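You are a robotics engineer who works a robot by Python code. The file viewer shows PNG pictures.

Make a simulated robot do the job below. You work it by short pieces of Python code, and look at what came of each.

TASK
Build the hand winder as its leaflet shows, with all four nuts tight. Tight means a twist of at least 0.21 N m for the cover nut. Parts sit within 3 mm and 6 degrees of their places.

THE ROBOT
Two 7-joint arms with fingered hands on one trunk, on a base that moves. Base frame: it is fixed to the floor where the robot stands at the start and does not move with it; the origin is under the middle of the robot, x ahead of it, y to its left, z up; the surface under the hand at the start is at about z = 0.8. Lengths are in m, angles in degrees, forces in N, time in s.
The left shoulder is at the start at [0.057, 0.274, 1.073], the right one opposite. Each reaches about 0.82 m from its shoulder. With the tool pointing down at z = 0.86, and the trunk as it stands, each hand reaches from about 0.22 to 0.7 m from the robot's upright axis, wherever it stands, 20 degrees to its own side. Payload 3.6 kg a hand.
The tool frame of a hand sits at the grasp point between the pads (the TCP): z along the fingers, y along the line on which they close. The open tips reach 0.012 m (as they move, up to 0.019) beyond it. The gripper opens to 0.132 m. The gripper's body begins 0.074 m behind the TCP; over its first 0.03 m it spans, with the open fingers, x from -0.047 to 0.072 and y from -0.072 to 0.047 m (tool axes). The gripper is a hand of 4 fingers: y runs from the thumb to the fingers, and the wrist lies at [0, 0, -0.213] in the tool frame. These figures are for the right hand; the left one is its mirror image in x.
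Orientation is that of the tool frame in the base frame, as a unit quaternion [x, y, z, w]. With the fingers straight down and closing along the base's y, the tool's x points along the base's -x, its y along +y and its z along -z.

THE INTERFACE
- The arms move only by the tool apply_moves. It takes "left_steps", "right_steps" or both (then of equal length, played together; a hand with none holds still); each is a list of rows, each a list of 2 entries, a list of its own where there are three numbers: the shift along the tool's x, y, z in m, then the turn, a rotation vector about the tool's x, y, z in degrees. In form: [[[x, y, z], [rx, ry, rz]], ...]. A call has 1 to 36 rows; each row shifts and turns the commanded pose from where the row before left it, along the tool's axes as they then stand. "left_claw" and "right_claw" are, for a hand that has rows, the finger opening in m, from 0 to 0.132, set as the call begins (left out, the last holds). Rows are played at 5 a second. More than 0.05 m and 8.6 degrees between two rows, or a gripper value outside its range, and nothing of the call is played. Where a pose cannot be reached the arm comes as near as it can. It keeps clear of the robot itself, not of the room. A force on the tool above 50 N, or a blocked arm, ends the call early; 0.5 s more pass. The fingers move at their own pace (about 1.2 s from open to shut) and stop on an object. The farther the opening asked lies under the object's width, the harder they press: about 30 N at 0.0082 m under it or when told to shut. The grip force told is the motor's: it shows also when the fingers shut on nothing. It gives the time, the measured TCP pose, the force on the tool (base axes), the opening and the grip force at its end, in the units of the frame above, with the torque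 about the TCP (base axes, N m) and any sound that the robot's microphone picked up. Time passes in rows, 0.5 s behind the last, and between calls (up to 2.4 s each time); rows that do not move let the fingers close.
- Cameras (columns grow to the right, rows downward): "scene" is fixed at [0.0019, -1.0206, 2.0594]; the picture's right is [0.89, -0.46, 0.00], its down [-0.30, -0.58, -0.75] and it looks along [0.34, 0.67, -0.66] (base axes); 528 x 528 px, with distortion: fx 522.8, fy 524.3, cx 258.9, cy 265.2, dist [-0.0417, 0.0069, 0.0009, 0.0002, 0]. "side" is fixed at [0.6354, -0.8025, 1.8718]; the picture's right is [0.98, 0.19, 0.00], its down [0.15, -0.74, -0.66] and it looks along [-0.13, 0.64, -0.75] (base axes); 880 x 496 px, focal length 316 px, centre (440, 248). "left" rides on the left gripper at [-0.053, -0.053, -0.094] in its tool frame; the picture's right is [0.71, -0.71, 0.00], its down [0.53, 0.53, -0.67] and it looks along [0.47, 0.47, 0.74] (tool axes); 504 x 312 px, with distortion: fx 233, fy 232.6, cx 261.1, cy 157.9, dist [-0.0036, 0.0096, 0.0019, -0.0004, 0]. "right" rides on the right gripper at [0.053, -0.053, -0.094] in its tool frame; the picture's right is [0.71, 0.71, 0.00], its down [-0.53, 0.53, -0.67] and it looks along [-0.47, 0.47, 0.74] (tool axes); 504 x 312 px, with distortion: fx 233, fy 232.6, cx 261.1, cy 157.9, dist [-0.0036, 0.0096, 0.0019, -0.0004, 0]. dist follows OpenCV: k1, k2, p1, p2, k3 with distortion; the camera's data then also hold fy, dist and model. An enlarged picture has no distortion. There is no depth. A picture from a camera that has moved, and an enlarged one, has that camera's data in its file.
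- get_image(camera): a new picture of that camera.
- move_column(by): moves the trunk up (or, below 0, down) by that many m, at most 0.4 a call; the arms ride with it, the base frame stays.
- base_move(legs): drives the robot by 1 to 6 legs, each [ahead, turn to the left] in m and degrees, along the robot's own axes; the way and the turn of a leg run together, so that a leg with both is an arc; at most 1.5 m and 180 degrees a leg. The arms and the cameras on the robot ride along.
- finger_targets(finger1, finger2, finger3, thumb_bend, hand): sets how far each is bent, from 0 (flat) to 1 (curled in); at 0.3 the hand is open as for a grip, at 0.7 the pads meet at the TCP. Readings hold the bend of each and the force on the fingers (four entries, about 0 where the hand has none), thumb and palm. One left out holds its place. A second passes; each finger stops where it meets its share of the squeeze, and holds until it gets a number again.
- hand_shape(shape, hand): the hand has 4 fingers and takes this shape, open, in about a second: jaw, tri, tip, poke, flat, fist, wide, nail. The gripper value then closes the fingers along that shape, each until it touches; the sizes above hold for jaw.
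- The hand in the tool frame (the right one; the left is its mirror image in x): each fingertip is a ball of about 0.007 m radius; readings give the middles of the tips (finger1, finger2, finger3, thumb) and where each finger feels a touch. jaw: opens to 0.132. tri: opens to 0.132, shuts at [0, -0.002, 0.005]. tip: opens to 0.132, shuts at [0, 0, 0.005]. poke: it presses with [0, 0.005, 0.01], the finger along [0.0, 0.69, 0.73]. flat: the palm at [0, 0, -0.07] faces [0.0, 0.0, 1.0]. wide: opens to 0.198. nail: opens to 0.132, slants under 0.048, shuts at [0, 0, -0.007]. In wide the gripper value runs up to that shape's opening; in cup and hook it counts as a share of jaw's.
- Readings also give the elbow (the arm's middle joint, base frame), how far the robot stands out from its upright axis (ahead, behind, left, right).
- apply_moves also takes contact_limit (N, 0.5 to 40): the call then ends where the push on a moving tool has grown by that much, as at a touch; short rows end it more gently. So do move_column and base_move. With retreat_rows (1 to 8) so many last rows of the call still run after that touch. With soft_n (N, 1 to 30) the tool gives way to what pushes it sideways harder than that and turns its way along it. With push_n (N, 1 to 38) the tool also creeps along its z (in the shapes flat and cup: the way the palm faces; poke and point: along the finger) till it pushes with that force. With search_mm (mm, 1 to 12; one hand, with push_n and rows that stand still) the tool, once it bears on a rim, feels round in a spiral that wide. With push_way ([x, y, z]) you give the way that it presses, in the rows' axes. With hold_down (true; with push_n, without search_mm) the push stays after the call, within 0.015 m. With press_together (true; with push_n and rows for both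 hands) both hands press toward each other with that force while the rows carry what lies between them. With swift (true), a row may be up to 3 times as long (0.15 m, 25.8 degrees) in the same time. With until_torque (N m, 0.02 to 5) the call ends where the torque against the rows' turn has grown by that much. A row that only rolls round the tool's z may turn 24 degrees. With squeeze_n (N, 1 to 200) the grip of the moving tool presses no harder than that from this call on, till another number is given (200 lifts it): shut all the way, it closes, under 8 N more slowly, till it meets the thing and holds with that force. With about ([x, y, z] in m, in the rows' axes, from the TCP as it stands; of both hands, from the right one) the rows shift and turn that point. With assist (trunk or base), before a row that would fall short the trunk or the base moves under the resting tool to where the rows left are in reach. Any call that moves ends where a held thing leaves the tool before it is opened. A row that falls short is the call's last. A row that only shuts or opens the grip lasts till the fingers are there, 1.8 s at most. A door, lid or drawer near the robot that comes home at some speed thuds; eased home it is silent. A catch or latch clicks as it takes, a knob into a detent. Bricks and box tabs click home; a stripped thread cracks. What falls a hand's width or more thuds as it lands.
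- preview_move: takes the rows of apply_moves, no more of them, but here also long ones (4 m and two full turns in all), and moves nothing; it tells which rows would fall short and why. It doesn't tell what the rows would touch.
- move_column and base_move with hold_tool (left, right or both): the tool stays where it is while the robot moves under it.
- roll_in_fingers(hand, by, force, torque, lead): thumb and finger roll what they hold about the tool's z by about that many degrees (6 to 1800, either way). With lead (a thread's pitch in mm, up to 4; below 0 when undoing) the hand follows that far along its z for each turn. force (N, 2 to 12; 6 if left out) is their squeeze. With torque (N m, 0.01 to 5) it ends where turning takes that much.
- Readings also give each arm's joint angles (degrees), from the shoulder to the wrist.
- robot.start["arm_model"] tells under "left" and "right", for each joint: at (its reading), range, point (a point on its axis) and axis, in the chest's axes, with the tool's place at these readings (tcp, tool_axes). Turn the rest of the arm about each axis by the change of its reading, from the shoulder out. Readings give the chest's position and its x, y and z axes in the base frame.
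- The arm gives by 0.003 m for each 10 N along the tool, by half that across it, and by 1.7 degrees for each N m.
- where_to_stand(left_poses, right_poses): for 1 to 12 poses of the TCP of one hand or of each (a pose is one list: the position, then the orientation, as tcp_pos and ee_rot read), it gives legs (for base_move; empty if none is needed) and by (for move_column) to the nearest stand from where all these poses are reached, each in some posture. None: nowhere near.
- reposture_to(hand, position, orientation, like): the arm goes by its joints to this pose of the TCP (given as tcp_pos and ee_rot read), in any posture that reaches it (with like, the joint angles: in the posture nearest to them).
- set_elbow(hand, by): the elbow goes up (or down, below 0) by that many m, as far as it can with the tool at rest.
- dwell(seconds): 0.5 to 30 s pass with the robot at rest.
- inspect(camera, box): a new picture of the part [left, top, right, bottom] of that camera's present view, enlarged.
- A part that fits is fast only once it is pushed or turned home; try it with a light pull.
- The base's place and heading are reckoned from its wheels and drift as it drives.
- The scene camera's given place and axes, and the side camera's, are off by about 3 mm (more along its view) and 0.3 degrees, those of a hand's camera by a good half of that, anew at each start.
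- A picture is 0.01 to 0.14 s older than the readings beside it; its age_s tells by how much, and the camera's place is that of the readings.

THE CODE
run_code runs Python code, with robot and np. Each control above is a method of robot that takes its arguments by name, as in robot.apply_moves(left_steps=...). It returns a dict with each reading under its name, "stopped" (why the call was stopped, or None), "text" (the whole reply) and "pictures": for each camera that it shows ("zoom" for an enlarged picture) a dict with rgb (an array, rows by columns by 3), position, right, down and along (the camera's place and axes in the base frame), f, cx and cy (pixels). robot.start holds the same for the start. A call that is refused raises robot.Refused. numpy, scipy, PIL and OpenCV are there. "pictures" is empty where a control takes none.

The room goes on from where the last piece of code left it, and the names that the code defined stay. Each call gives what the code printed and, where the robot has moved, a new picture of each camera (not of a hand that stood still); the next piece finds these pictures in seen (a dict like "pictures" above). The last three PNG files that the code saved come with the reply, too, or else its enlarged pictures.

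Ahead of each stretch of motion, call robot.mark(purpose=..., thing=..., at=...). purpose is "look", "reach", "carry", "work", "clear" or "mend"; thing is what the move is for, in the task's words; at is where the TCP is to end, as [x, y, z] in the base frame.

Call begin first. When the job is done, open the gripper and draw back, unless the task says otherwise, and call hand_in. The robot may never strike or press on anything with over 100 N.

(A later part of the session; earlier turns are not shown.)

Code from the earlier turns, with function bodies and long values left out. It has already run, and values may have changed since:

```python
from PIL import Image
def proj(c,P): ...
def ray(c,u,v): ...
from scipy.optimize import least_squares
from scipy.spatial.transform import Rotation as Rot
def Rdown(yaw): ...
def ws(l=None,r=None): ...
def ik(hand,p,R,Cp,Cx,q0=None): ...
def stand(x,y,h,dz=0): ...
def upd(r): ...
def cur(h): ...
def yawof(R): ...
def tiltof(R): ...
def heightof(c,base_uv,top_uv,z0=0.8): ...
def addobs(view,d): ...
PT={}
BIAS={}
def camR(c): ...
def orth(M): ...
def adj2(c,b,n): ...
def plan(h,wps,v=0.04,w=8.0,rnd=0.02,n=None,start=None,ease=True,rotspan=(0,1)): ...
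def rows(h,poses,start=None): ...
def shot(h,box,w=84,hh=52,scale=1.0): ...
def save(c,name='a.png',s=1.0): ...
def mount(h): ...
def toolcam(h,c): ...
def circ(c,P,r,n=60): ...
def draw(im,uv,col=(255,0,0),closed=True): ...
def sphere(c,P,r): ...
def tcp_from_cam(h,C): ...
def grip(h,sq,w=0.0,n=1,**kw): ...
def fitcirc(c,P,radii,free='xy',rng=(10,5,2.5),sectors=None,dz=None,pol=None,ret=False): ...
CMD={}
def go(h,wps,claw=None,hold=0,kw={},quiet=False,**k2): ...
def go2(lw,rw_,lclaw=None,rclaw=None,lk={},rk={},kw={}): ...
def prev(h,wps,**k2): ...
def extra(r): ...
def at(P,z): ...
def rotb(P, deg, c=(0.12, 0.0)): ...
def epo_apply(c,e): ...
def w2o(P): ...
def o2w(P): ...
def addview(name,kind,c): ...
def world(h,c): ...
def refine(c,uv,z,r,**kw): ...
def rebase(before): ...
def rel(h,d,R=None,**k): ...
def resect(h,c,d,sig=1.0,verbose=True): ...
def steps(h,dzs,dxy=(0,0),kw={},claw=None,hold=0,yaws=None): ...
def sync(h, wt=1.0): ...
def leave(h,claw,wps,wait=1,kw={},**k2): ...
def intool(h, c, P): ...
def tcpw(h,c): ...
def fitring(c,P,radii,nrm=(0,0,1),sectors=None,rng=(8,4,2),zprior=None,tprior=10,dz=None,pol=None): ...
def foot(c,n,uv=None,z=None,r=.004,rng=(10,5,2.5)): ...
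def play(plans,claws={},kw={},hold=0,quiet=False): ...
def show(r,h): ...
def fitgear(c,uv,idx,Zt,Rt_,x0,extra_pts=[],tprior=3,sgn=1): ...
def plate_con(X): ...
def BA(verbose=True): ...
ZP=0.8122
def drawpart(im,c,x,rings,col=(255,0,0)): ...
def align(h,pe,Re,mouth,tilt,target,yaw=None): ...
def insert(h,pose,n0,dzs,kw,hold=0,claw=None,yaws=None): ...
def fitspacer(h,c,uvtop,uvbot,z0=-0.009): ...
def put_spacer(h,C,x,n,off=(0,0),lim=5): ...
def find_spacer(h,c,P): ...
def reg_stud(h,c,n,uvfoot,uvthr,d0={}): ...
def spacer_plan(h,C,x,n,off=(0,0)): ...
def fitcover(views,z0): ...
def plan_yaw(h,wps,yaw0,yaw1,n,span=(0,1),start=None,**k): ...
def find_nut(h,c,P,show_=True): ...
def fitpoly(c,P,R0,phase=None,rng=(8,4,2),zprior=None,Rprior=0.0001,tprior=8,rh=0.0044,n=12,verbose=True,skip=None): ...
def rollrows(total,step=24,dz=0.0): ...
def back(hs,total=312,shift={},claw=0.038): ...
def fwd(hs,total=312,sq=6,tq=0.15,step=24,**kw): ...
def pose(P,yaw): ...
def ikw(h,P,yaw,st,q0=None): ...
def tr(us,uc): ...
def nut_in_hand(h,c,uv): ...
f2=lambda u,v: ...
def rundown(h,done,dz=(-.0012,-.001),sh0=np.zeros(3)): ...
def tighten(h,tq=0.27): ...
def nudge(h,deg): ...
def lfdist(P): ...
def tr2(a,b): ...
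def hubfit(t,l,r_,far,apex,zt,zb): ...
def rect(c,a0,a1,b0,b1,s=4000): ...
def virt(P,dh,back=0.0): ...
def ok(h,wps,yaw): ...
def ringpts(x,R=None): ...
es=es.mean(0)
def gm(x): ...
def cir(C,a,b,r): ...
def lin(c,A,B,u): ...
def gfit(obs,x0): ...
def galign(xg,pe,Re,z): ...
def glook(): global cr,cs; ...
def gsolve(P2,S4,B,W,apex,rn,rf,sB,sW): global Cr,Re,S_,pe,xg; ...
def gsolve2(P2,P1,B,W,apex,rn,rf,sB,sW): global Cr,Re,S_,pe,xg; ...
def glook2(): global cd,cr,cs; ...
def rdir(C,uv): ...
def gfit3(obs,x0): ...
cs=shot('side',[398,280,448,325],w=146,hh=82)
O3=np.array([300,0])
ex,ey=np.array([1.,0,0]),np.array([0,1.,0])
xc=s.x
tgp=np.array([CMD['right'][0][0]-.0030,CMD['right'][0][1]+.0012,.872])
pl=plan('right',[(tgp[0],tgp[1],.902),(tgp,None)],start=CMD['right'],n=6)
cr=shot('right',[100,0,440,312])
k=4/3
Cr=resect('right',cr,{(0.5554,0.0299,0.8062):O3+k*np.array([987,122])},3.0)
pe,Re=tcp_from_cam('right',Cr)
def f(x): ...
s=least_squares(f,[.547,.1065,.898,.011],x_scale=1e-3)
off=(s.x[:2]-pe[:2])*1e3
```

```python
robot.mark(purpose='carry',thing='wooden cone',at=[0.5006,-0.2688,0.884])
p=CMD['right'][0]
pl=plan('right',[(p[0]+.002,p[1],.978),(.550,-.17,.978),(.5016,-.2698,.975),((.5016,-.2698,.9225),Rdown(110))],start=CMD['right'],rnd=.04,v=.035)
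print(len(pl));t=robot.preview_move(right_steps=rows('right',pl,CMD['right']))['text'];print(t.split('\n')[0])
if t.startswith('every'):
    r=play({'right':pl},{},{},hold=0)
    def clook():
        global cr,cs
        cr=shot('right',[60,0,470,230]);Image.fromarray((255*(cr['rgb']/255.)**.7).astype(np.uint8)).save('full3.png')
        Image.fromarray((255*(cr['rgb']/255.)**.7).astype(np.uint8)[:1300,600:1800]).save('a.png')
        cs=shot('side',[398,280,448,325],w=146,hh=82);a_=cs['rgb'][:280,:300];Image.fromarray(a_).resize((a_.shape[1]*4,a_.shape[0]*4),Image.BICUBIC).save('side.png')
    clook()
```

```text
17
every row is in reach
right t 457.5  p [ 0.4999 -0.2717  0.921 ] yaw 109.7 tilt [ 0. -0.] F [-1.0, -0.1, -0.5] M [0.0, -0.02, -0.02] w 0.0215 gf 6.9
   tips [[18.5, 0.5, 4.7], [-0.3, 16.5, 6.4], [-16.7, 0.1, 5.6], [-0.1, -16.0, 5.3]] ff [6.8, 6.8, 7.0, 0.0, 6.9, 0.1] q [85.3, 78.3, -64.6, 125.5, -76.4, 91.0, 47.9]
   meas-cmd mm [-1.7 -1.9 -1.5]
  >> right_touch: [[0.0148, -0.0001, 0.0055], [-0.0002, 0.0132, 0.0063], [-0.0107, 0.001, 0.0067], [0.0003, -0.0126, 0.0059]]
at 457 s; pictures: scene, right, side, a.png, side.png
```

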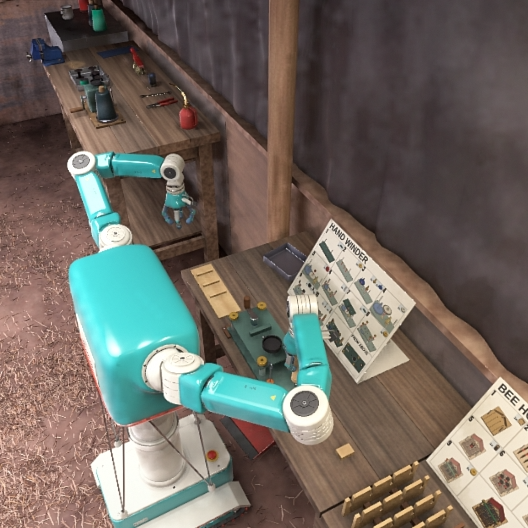

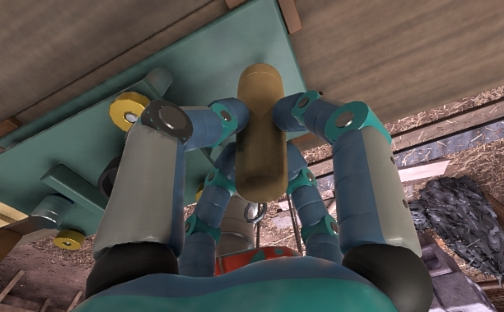

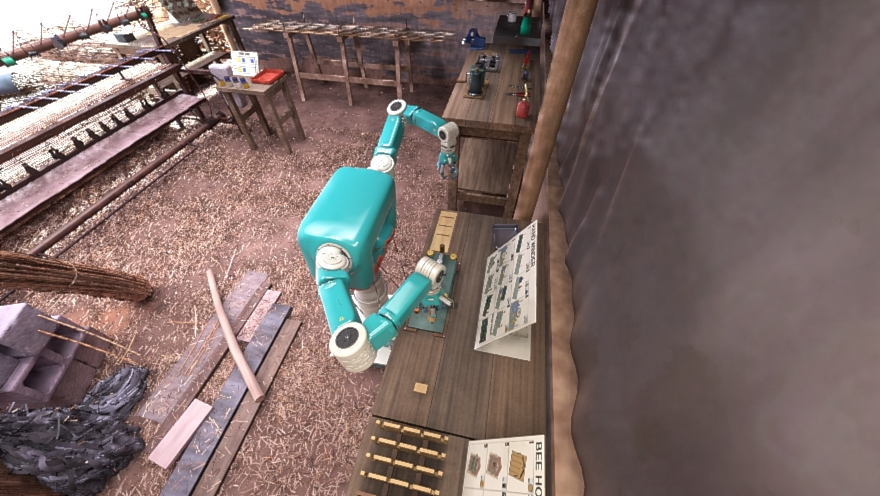

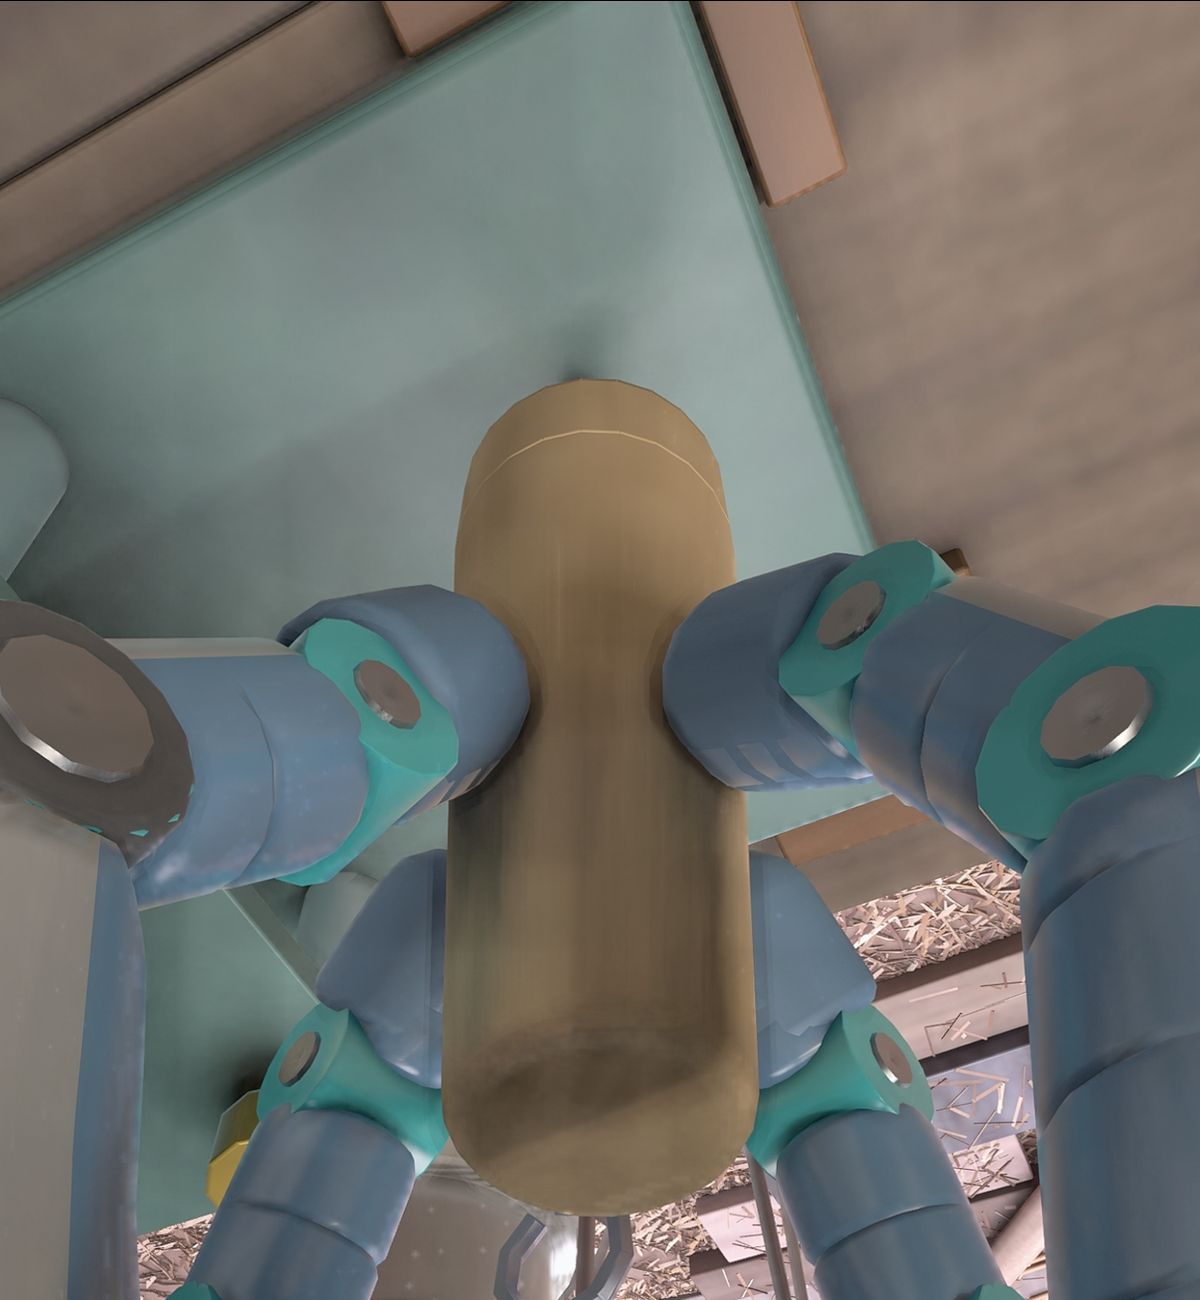

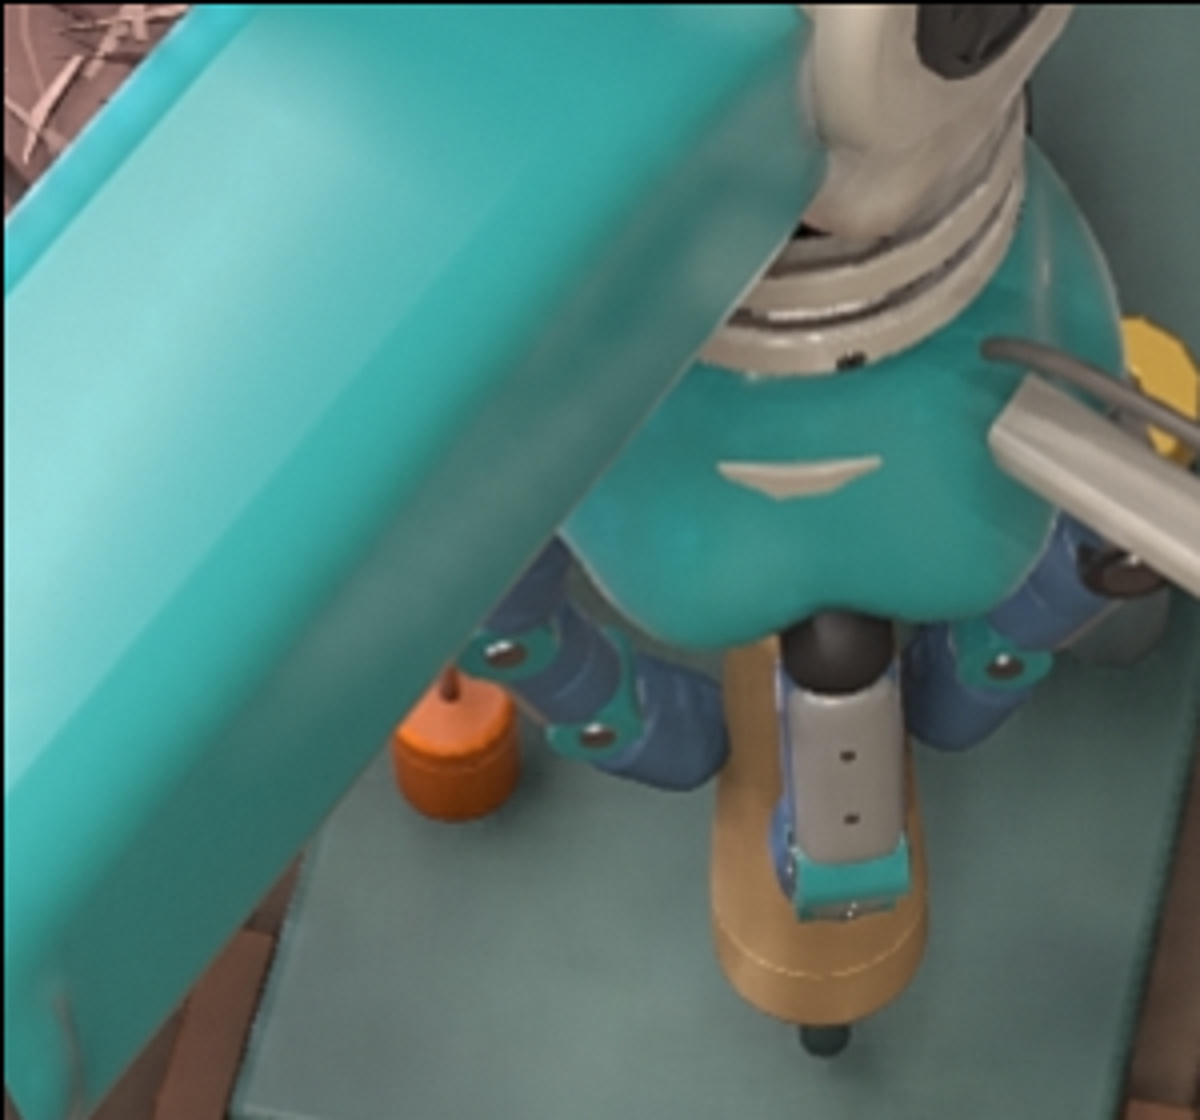

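View /workdir/runs/start0/full3.png

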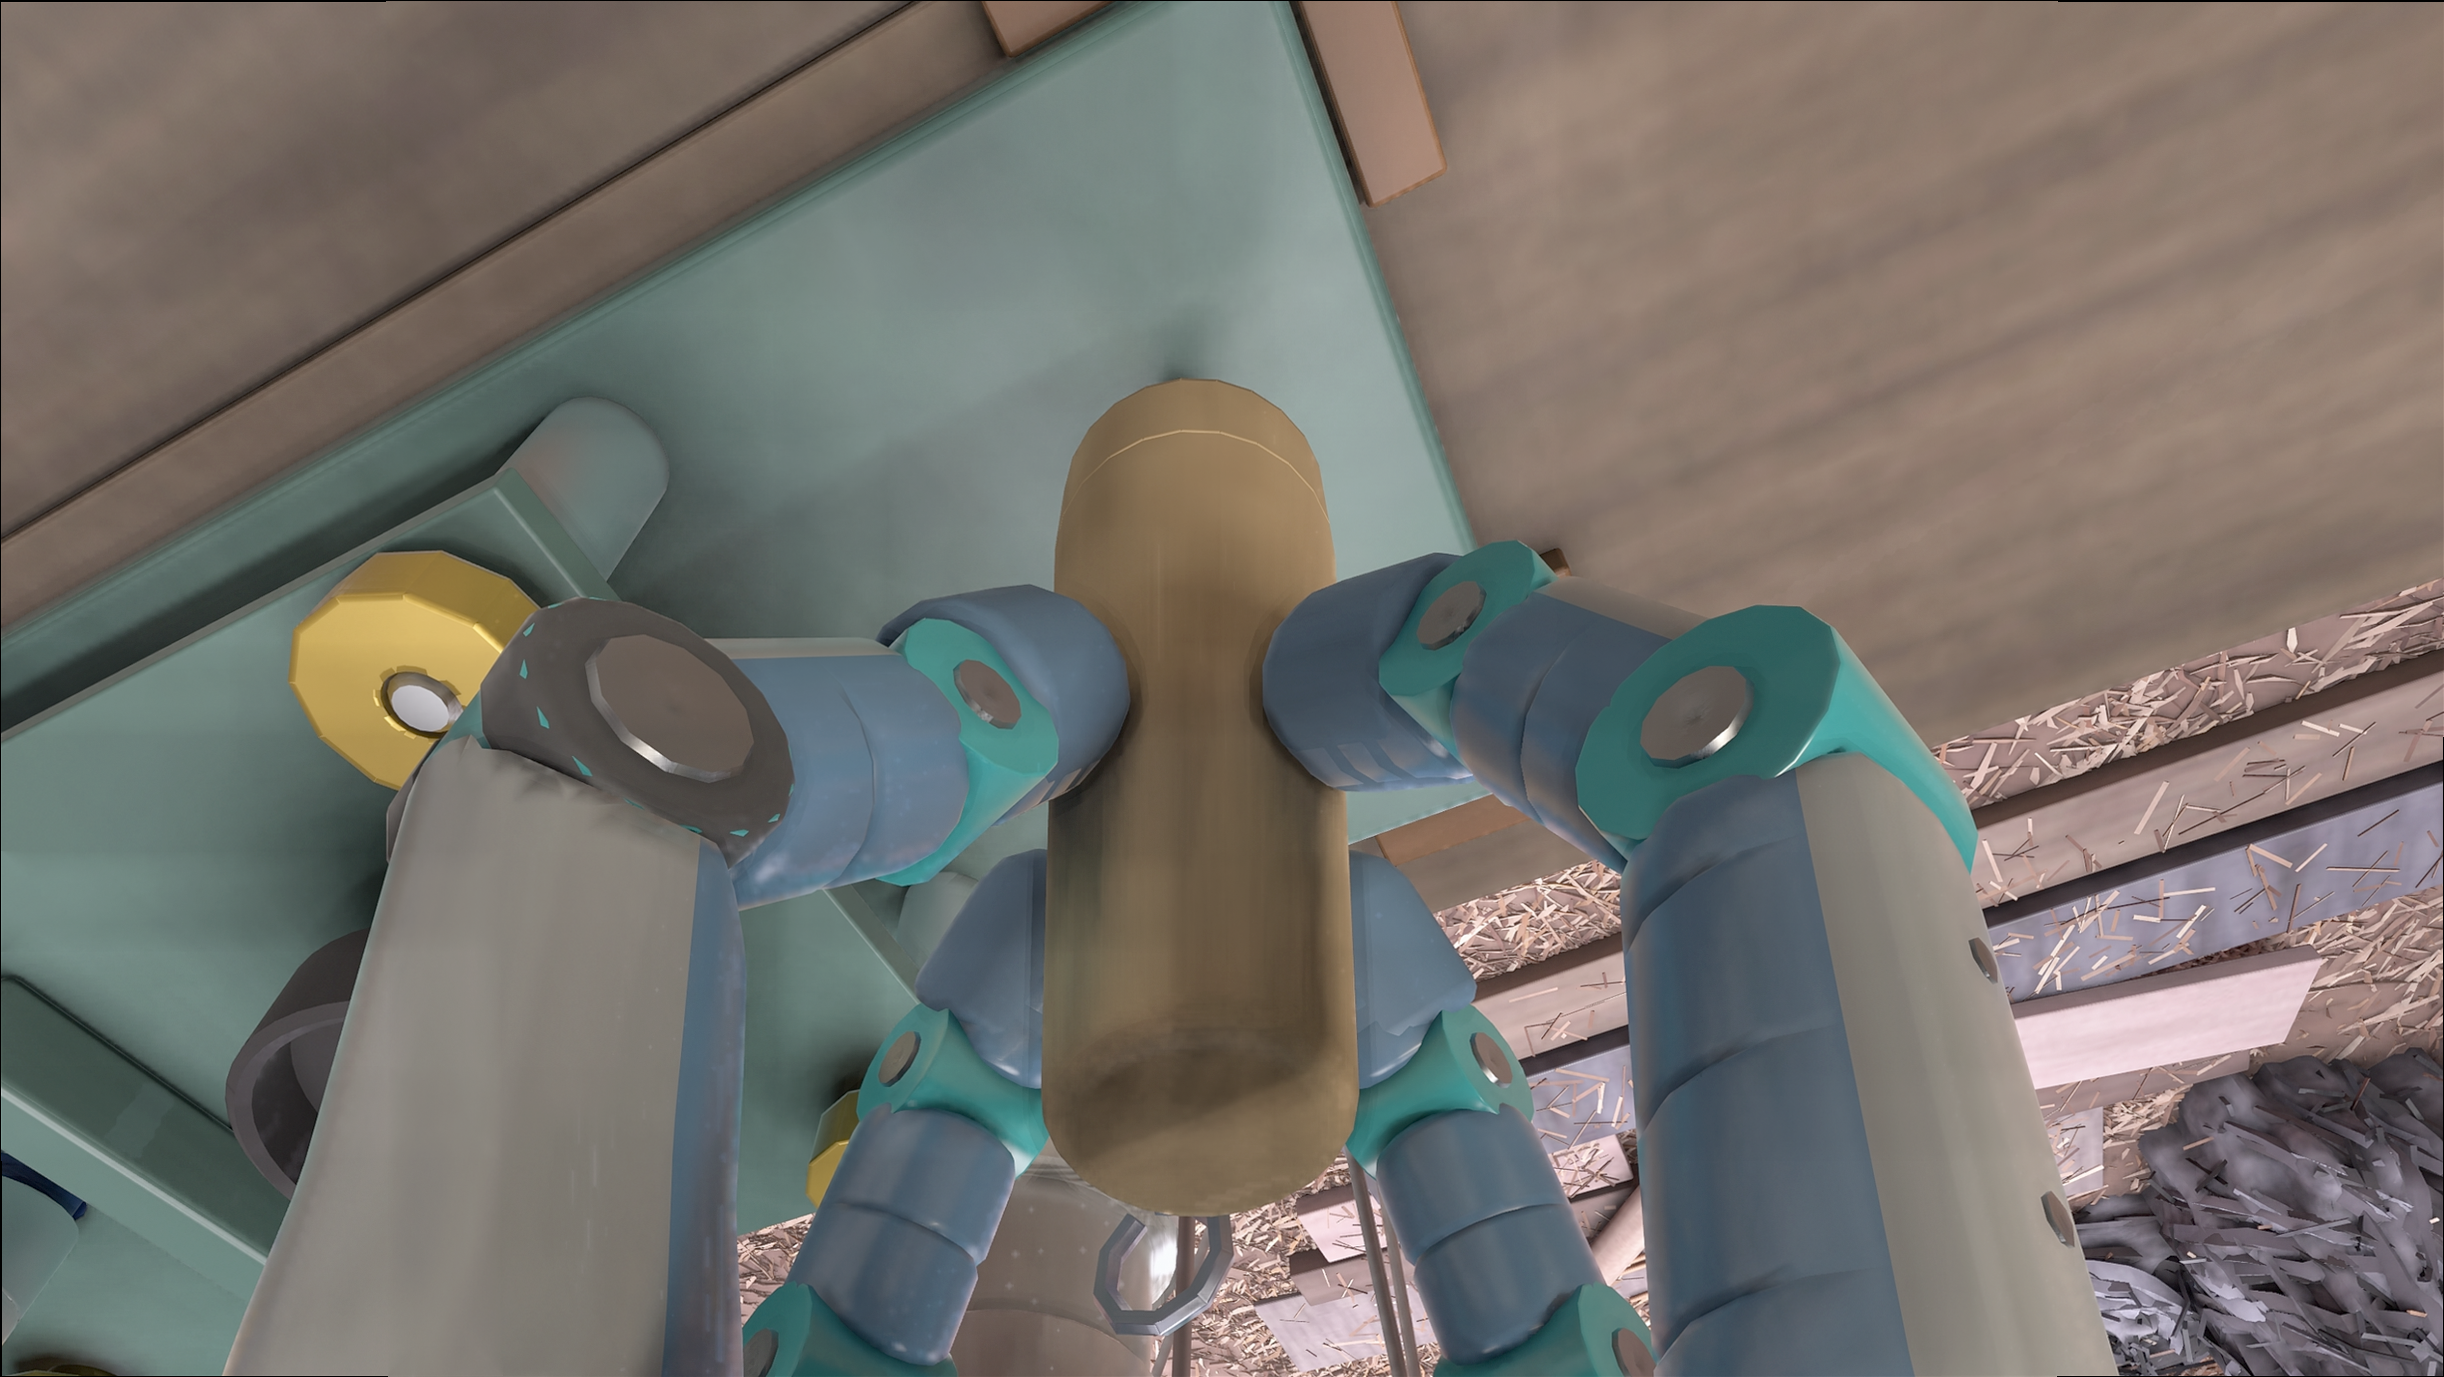

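```python
cw=world('right',cr);print(cr['rgb'].shape)
for n_,P in dict(S4=at(PT['S4'],.8785),P2b=at(PT['P2'],ZP),S1=at(PT['S1'],.8785),S2=at(PT['S2'],.8785)).items(): print(n_,proj(cw,P))
uv=proj(cw,cir(at(PT['P2'],ZP),ex,ey,.004));print(uv[uv[:,1].argmin()])
im=(255*(cr['rgb']/255.)**.7).astype(np.uint8)
Image.fromarray(im[280:480,1080:1300]).resize((880,800),Image.BICUBIC).save('b.png')
Image.fromarray(im[560:860,270:570]).resize((900,900),Image.BICUBIC).save('c.png')
```

```text
(1377, 2444, 3)
S4 [437.7073 695.1815]
P2b [1190.0839  399.4198]
S1 [  60.1474 1444.4313]
S2 [-522.4483 1156.1761]
[1190.0337  371.1406]
at 457 s; pictures: b.png, c.png
```

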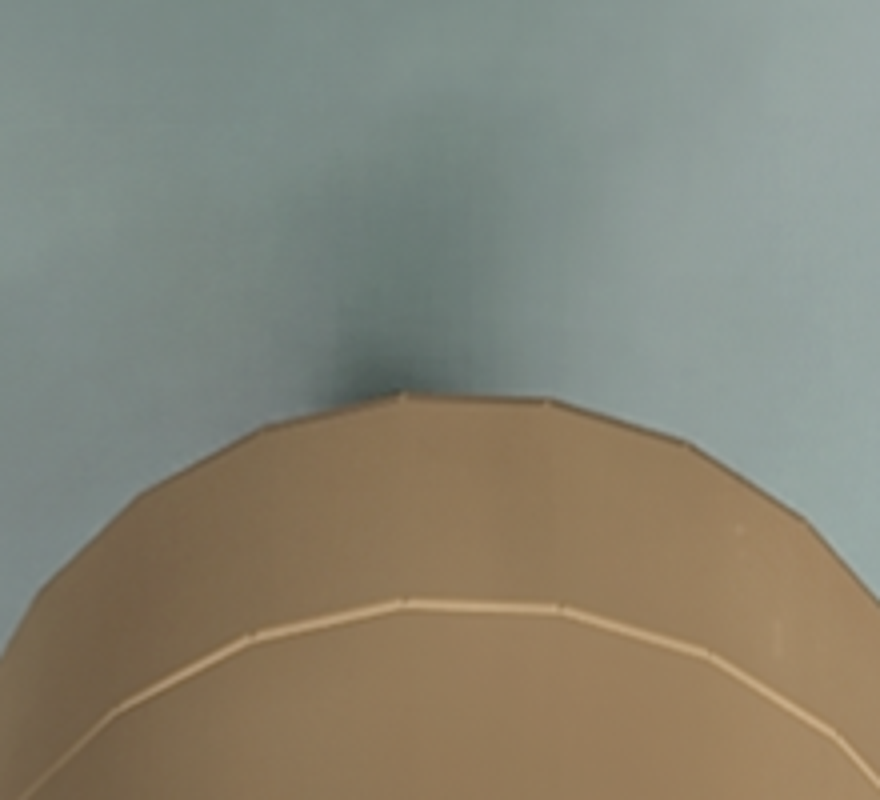

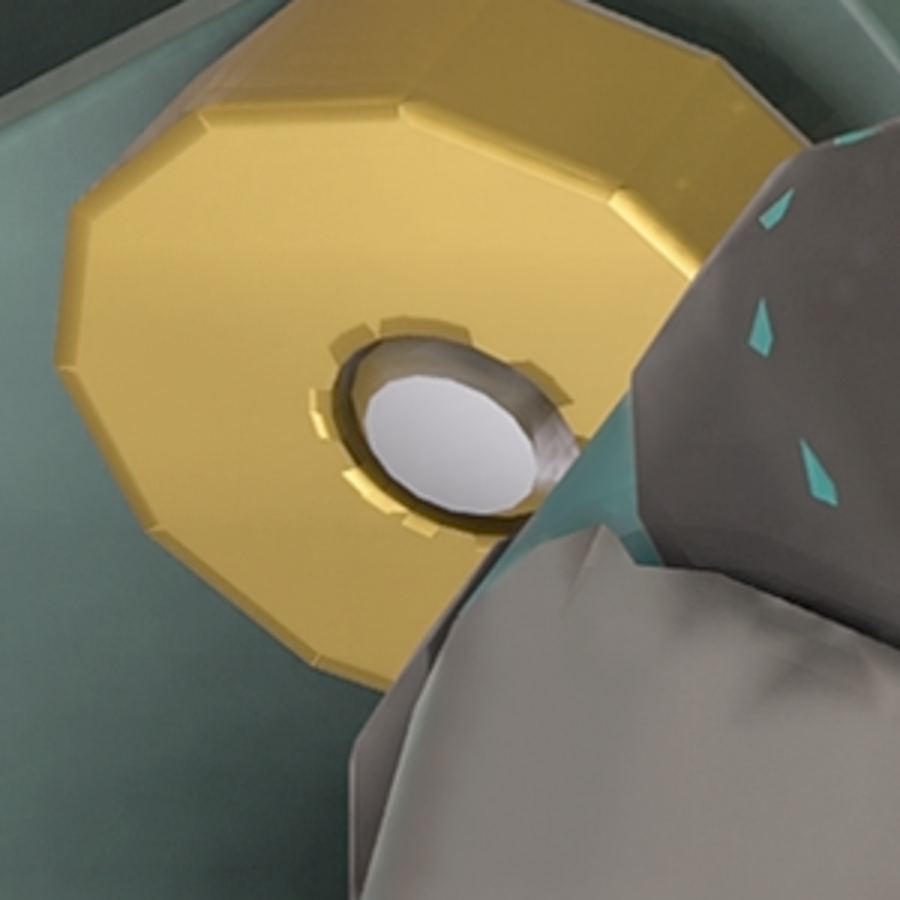

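```python
c2=shot('right',[30,215,114,267]);Image.fromarray(c2['rgb']).save('b.png');print(proj(world('right',c2),at(PT['S1'],.8785)))
Cr=resect('right',cr,{tuple(at(PT['S4'],.8785)):np.array([420.3,708.3])},2.0)
pe,Re=tcp_from_cam('right',Cr);print(pe,yawof(Re),tiltof(Re))
uv=proj(Cr,cir(at(PT['P2'],ZP),ex,ey,.004));print('pin apex',uv[uv[:,1].argmin()],'ring',proj(Cr,at(PT['P1'],.9072)))
S_=adj2(cs,BIAS['side'],np.zeros(6))
sp=lambda P:(proj(S_,P)+es+.375)*4
uv=sp(cir(at(PT['P2'],ZP),ex,ey,.004));print('side pin base',uv[uv[:,1].argmax()],uv[:,0].min(),uv[:,0].max())
def cfit(o,x0):
    def f(x):
        M=x[:3];Rg=Rot.from_rotvec([x[3],x[4],0]);n=Rg.apply([0,0,1]);a=Rg.apply(ex);b_=Rg.apply(ey)
        cb=cir(M+.0005*n,a,b_,.0162);cs_=cir(M+.0152*n,a,b_,.0162);ct=cir(M+.0988*n,a,b_,.0111)
        b=proj(Cr,cb);s=proj(Cr,cs_);t=proj(Cr,ct)
        out=[b[:,1].min()-o['apex'],s[:,1].min()-o['seam'],(s[:,0].min()+s[:,0].max())/2-o['sx'],t[:,0].min()-o['tl'],t[:,0].max()-o['tr'],t[:,1].max()-o['tb']]
        B=sp(cb);S=sp(cs_)
        out+=[((S[:,0].min()+S[:,0].max())/2-o['Sx'])/2.5,(S[:,1].max()-o['Sb'])/2.5,(B[:,1].max()-o['Bb'])/2.5]
        return out
    s=least_squares(f,x0,x_scale=[1e-3]*3+[.01]*2);x=s.x;print('res',np.round(s.fun,1))
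    print('mouth',x[:3],'-pin',((x[:3]-at(PT['P2'],.8255))*1e3).round(1),'rotvec deg',np.degrees(x[3:]).round(2),'in tool',Re.inv().apply(x[:3]-pe));return x
xk=cfit(dict(apex=378.5,seam=430,sx=1194.5,tl=1042,tr=1358,tb=1216,Sx=819.5,Sb=977,Bb=1023),np.r_[pe-[0,0,.0713],0,0])
```

```text
[234.2209 162.3135]
resect [-0.  -1.4 -1.2] [-0.13 -0.02  0.02] res [ 0.4 -0.4]
[ 0.5012 -0.2713  0.9198] 109.72405086176752 [-0.0235  0.0264]
pin apex [1178.4215  380.2205] ring [1158.7381 1264.7375]
side pin base [ 822.4299 1056.5058] 796.5093266799594 848.9703867843496
res [ 1.1 -1.  -1.2 -0.4  0.4  0.4 -1.5  1.8  2.1]
mouth [ 0.501  -0.2712  0.8493] -pin [ 0.4 -2.5 23.8] rotvec deg [0.43 0.22] in tool [-0.0001  0.0001  0.0704]
at 457 s; pictures: b.png
```

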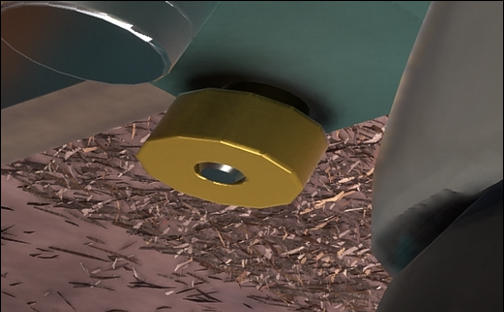

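```python
p,R=CMD['right']
pl=plan('right',[(p+[-.0004,.0025,-.0195],R)],start=CMD['right'],n=4)
r=play({'right':pl},{},{})
clook()
im=(255*(cr['rgb']/255.)**.7).astype(np.uint8)
u=proj(world('right',cr),at(PT['S4'],.8785));ox,oy=int(u[0]-165),int(u[1]-140);print(u,ox,oy)
Image.fromarray(im[oy:oy+300,ox:ox+300]).resize((900,900),Image.BICUBIC).save('c.png')
```

```text
right t 458.8  p [ 0.5016 -0.2678  0.9011] yaw 109.5 tilt [ 0. -0.] F [-0.1, -1.2, -0.7] M [0.03, -0.02, -0.02] w 0.0215 gf 6.8
   tips [[18.5, 0.5, 4.7], [-0.3, 16.5, 6.4], [-16.7, 0.1, 5.6], [-0.1, -16.0, 5.3]] ff [6.8, 6.8, 6.9, 0.0, 6.9, 0.1] q [83.2, 77.3, -65.7, 126.2, -79.2, 89.2, 48.8]
   meas-cmd mm [ 0.4 -0.5 -1.9]
  >> right_touch: [[0.0133, 0.0005, 0.0053], [-0.0004, 0.0132, 0.007], [-0.0117, -0.0004, 0.0055], [0.0002, -0.0134, 0.0053]]
[376.3733 805.1626] 211 665
at 459 s; pictures: scene, right, side, a.png, side.png, c.png
```

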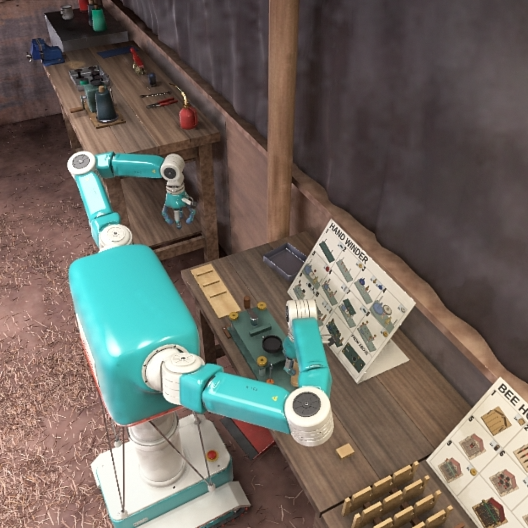

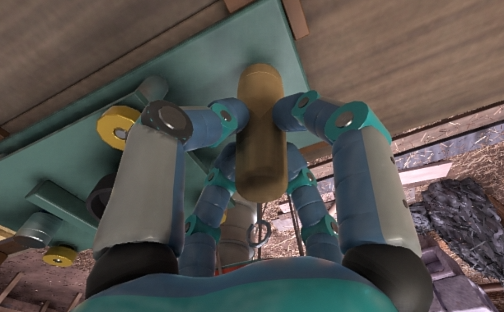

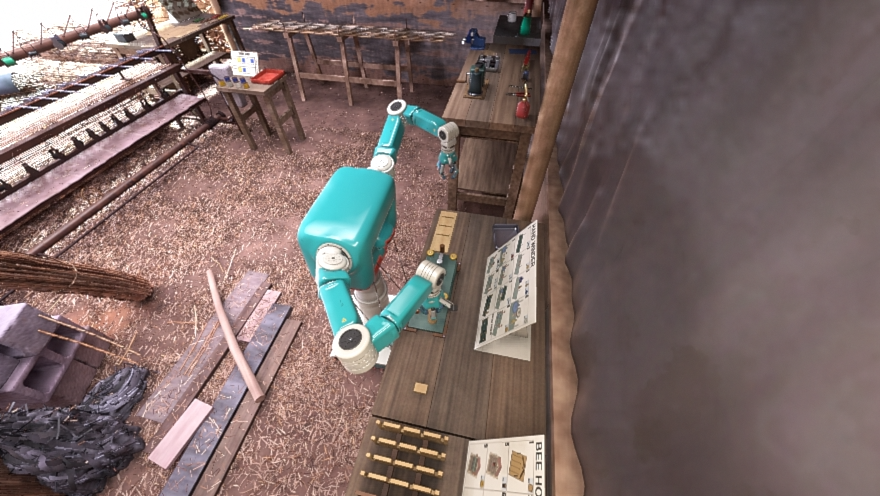

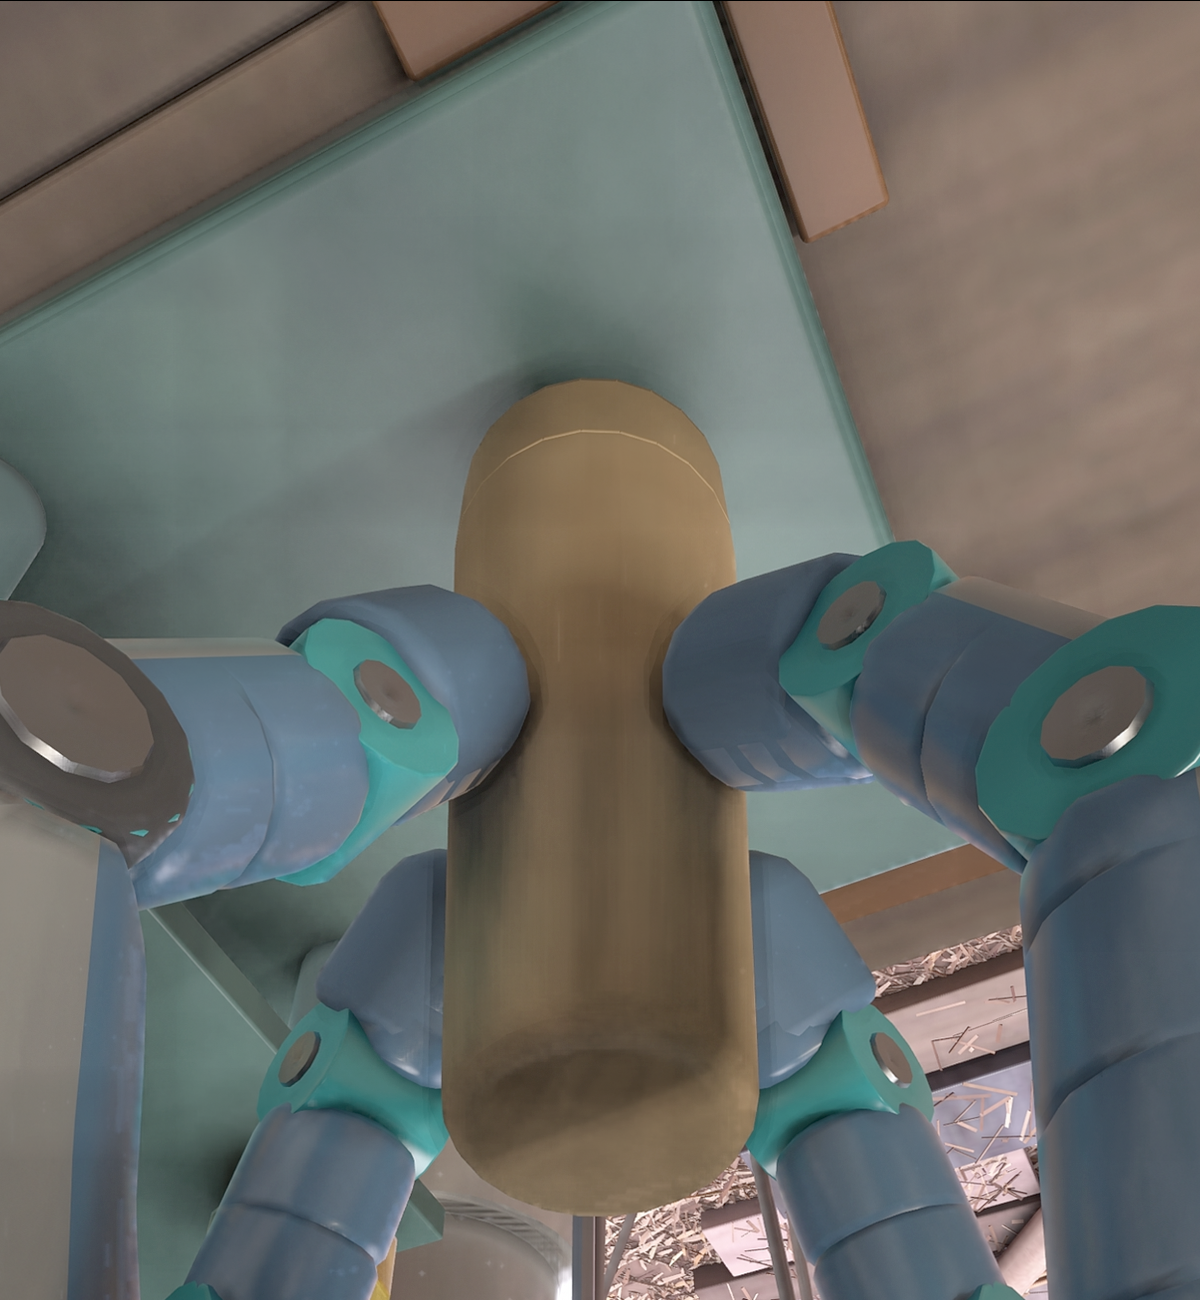

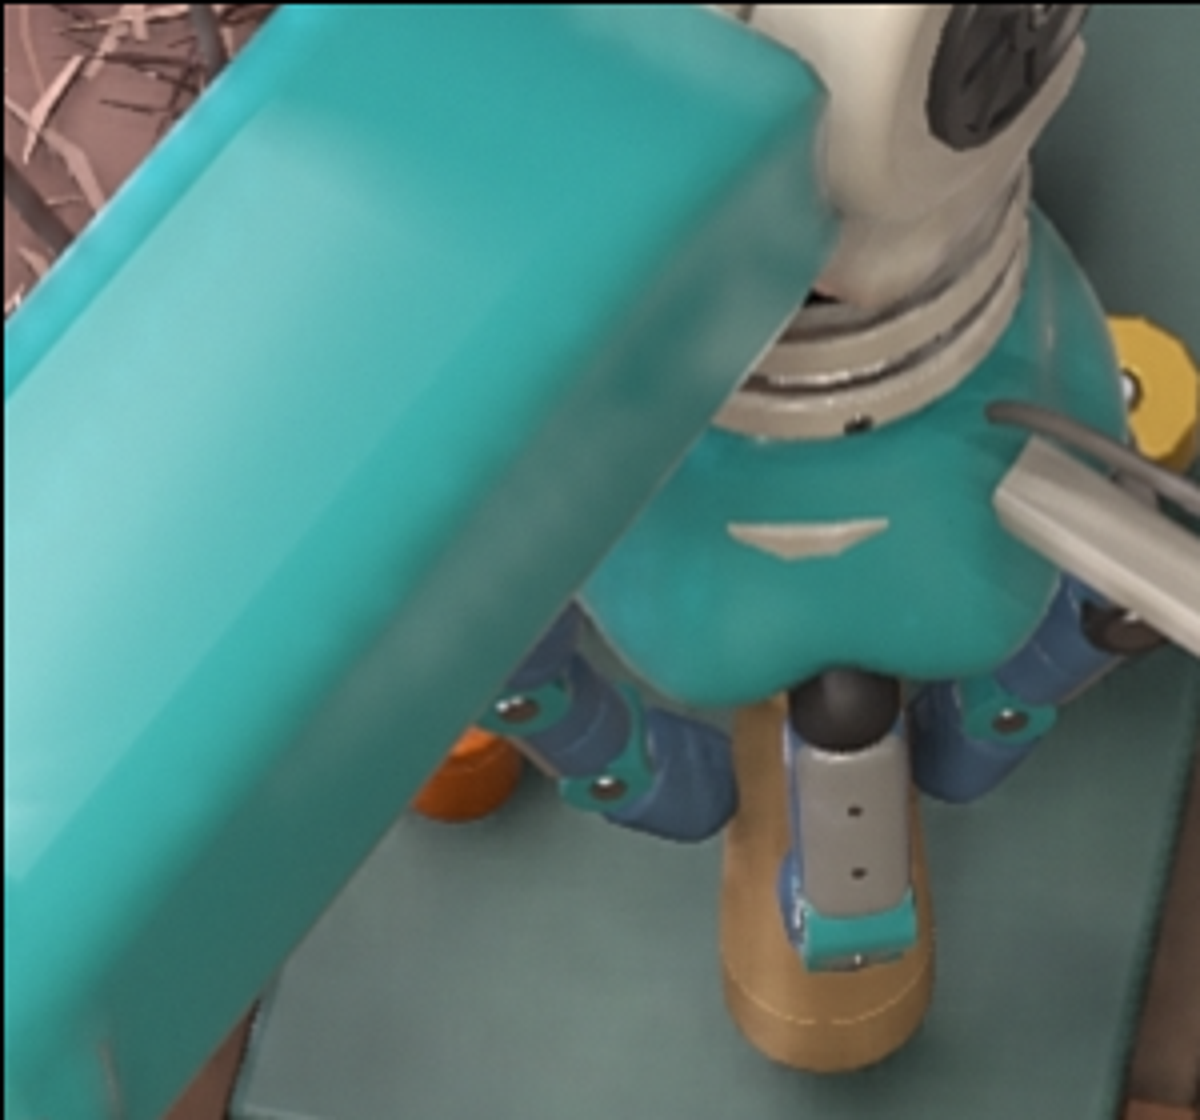

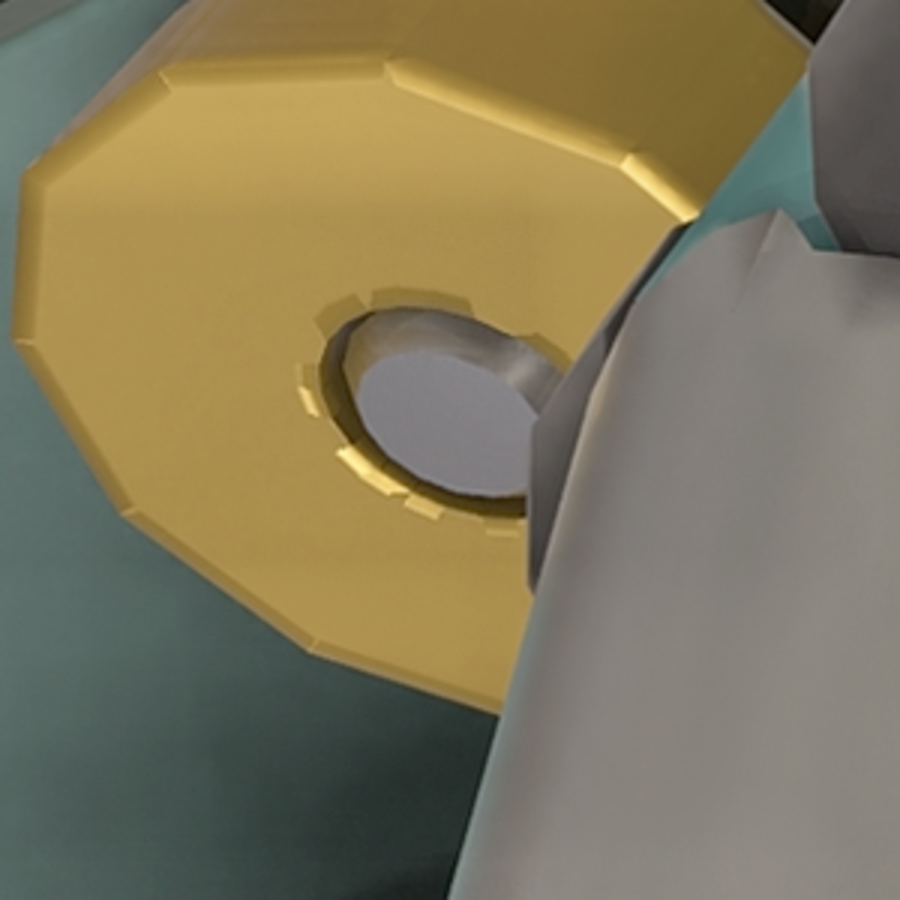

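```python
def hit(C,uv,z):
    d=ray(C,*uv);return C['position']+d*(z-C['position'][2])/d[2]
LM={tuple(hit(Cr,a,.8058)):np.array(b) for a,b in [((1010,56),(1014,79)),((1371,205),(1406,241)),((1445,170),(1488,202))]}
LM[tuple(at(PT['S4'],.8785))]=np.array([363,806.7])
Cr_prev=Cr
Cr=resect('right',cr,LM,2.0);pe,Re=tcp_from_cam('right',Cr);print(pe,yawof(Re),tiltof(Re))
S_=adj2(cs,BIAS['side'],np.zeros(6))
xk=cfit(dict(apex=378.5,seam=430,sx=1194.5,tl=1042,tr=1358,tb=1216,Sx=827.5,Sb=1022,Bb=1072),np.r_[pe-[0,0,.0713],0,0])
```

```text
resect [-0.4 -1.  -0. ] [-0.08  0.04  0.03] res [ 0.   0.6  0.5 -0.6  0.1  0.1 -0.1 -0.1]
[ 0.5013 -0.2685  0.9   ] 109.61092874470438 [ 0.056  -0.0616]
res [ 1.1 -1.  -1.1 -0.4  0.3  0.4 -1.6  2.7  1.1]
mouth [ 0.5013 -0.2685  0.8295] -pin [0.7 0.3 4. ] rotvec deg [0.33 0.12] in tool [-0.0001  0.0001  0.0704]
at 459 s; pictures: none, as the robot has not moved
```

```python
r=steps('right',[-.002]*8+[-.0015],dxy=(-.0006,-.0002),kw=dict(contact_limit=4.0))
clook()
```

```text
right t 460.7 STOPPED p [ 0.503  -0.2688  0.893 ] yaw 109.5 tilt [ 0. -0.] F [0.0, -1.3, 1.7] M [0.03, 0.04, 0.01] w 0.0218 gf 10.2
   tips [[18.5, 0.5, 4.7], [-0.1, 16.8, 5.1], [-15.9, 0.6, 5.3], [-0.1, -16.0, 5.3]] ff [9.3, 10.0, 9.4, 0.1, 9.5, 0.0] q [82.0, 77.0, -66.1, 126.5, -80.5, 88.3, 48.9]
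   meas-cmd mm [ 2.4 -1.3  7.5]
  >> right_touch: [[0.0138, -0.0003, 0.0047], [-0.0003, 0.0134, 0.0055], [-0.013, 0.0002, 0.0061], [0.001, -0.0124, 0.0047]]
  >> stopped in row 7 (right hand): the force on the tool changed by as much as was asked; the commanded pose now lies on the row's line, as far along as the tool got
at 461 s; pictures: scene, right, side, a.png, side.png
```

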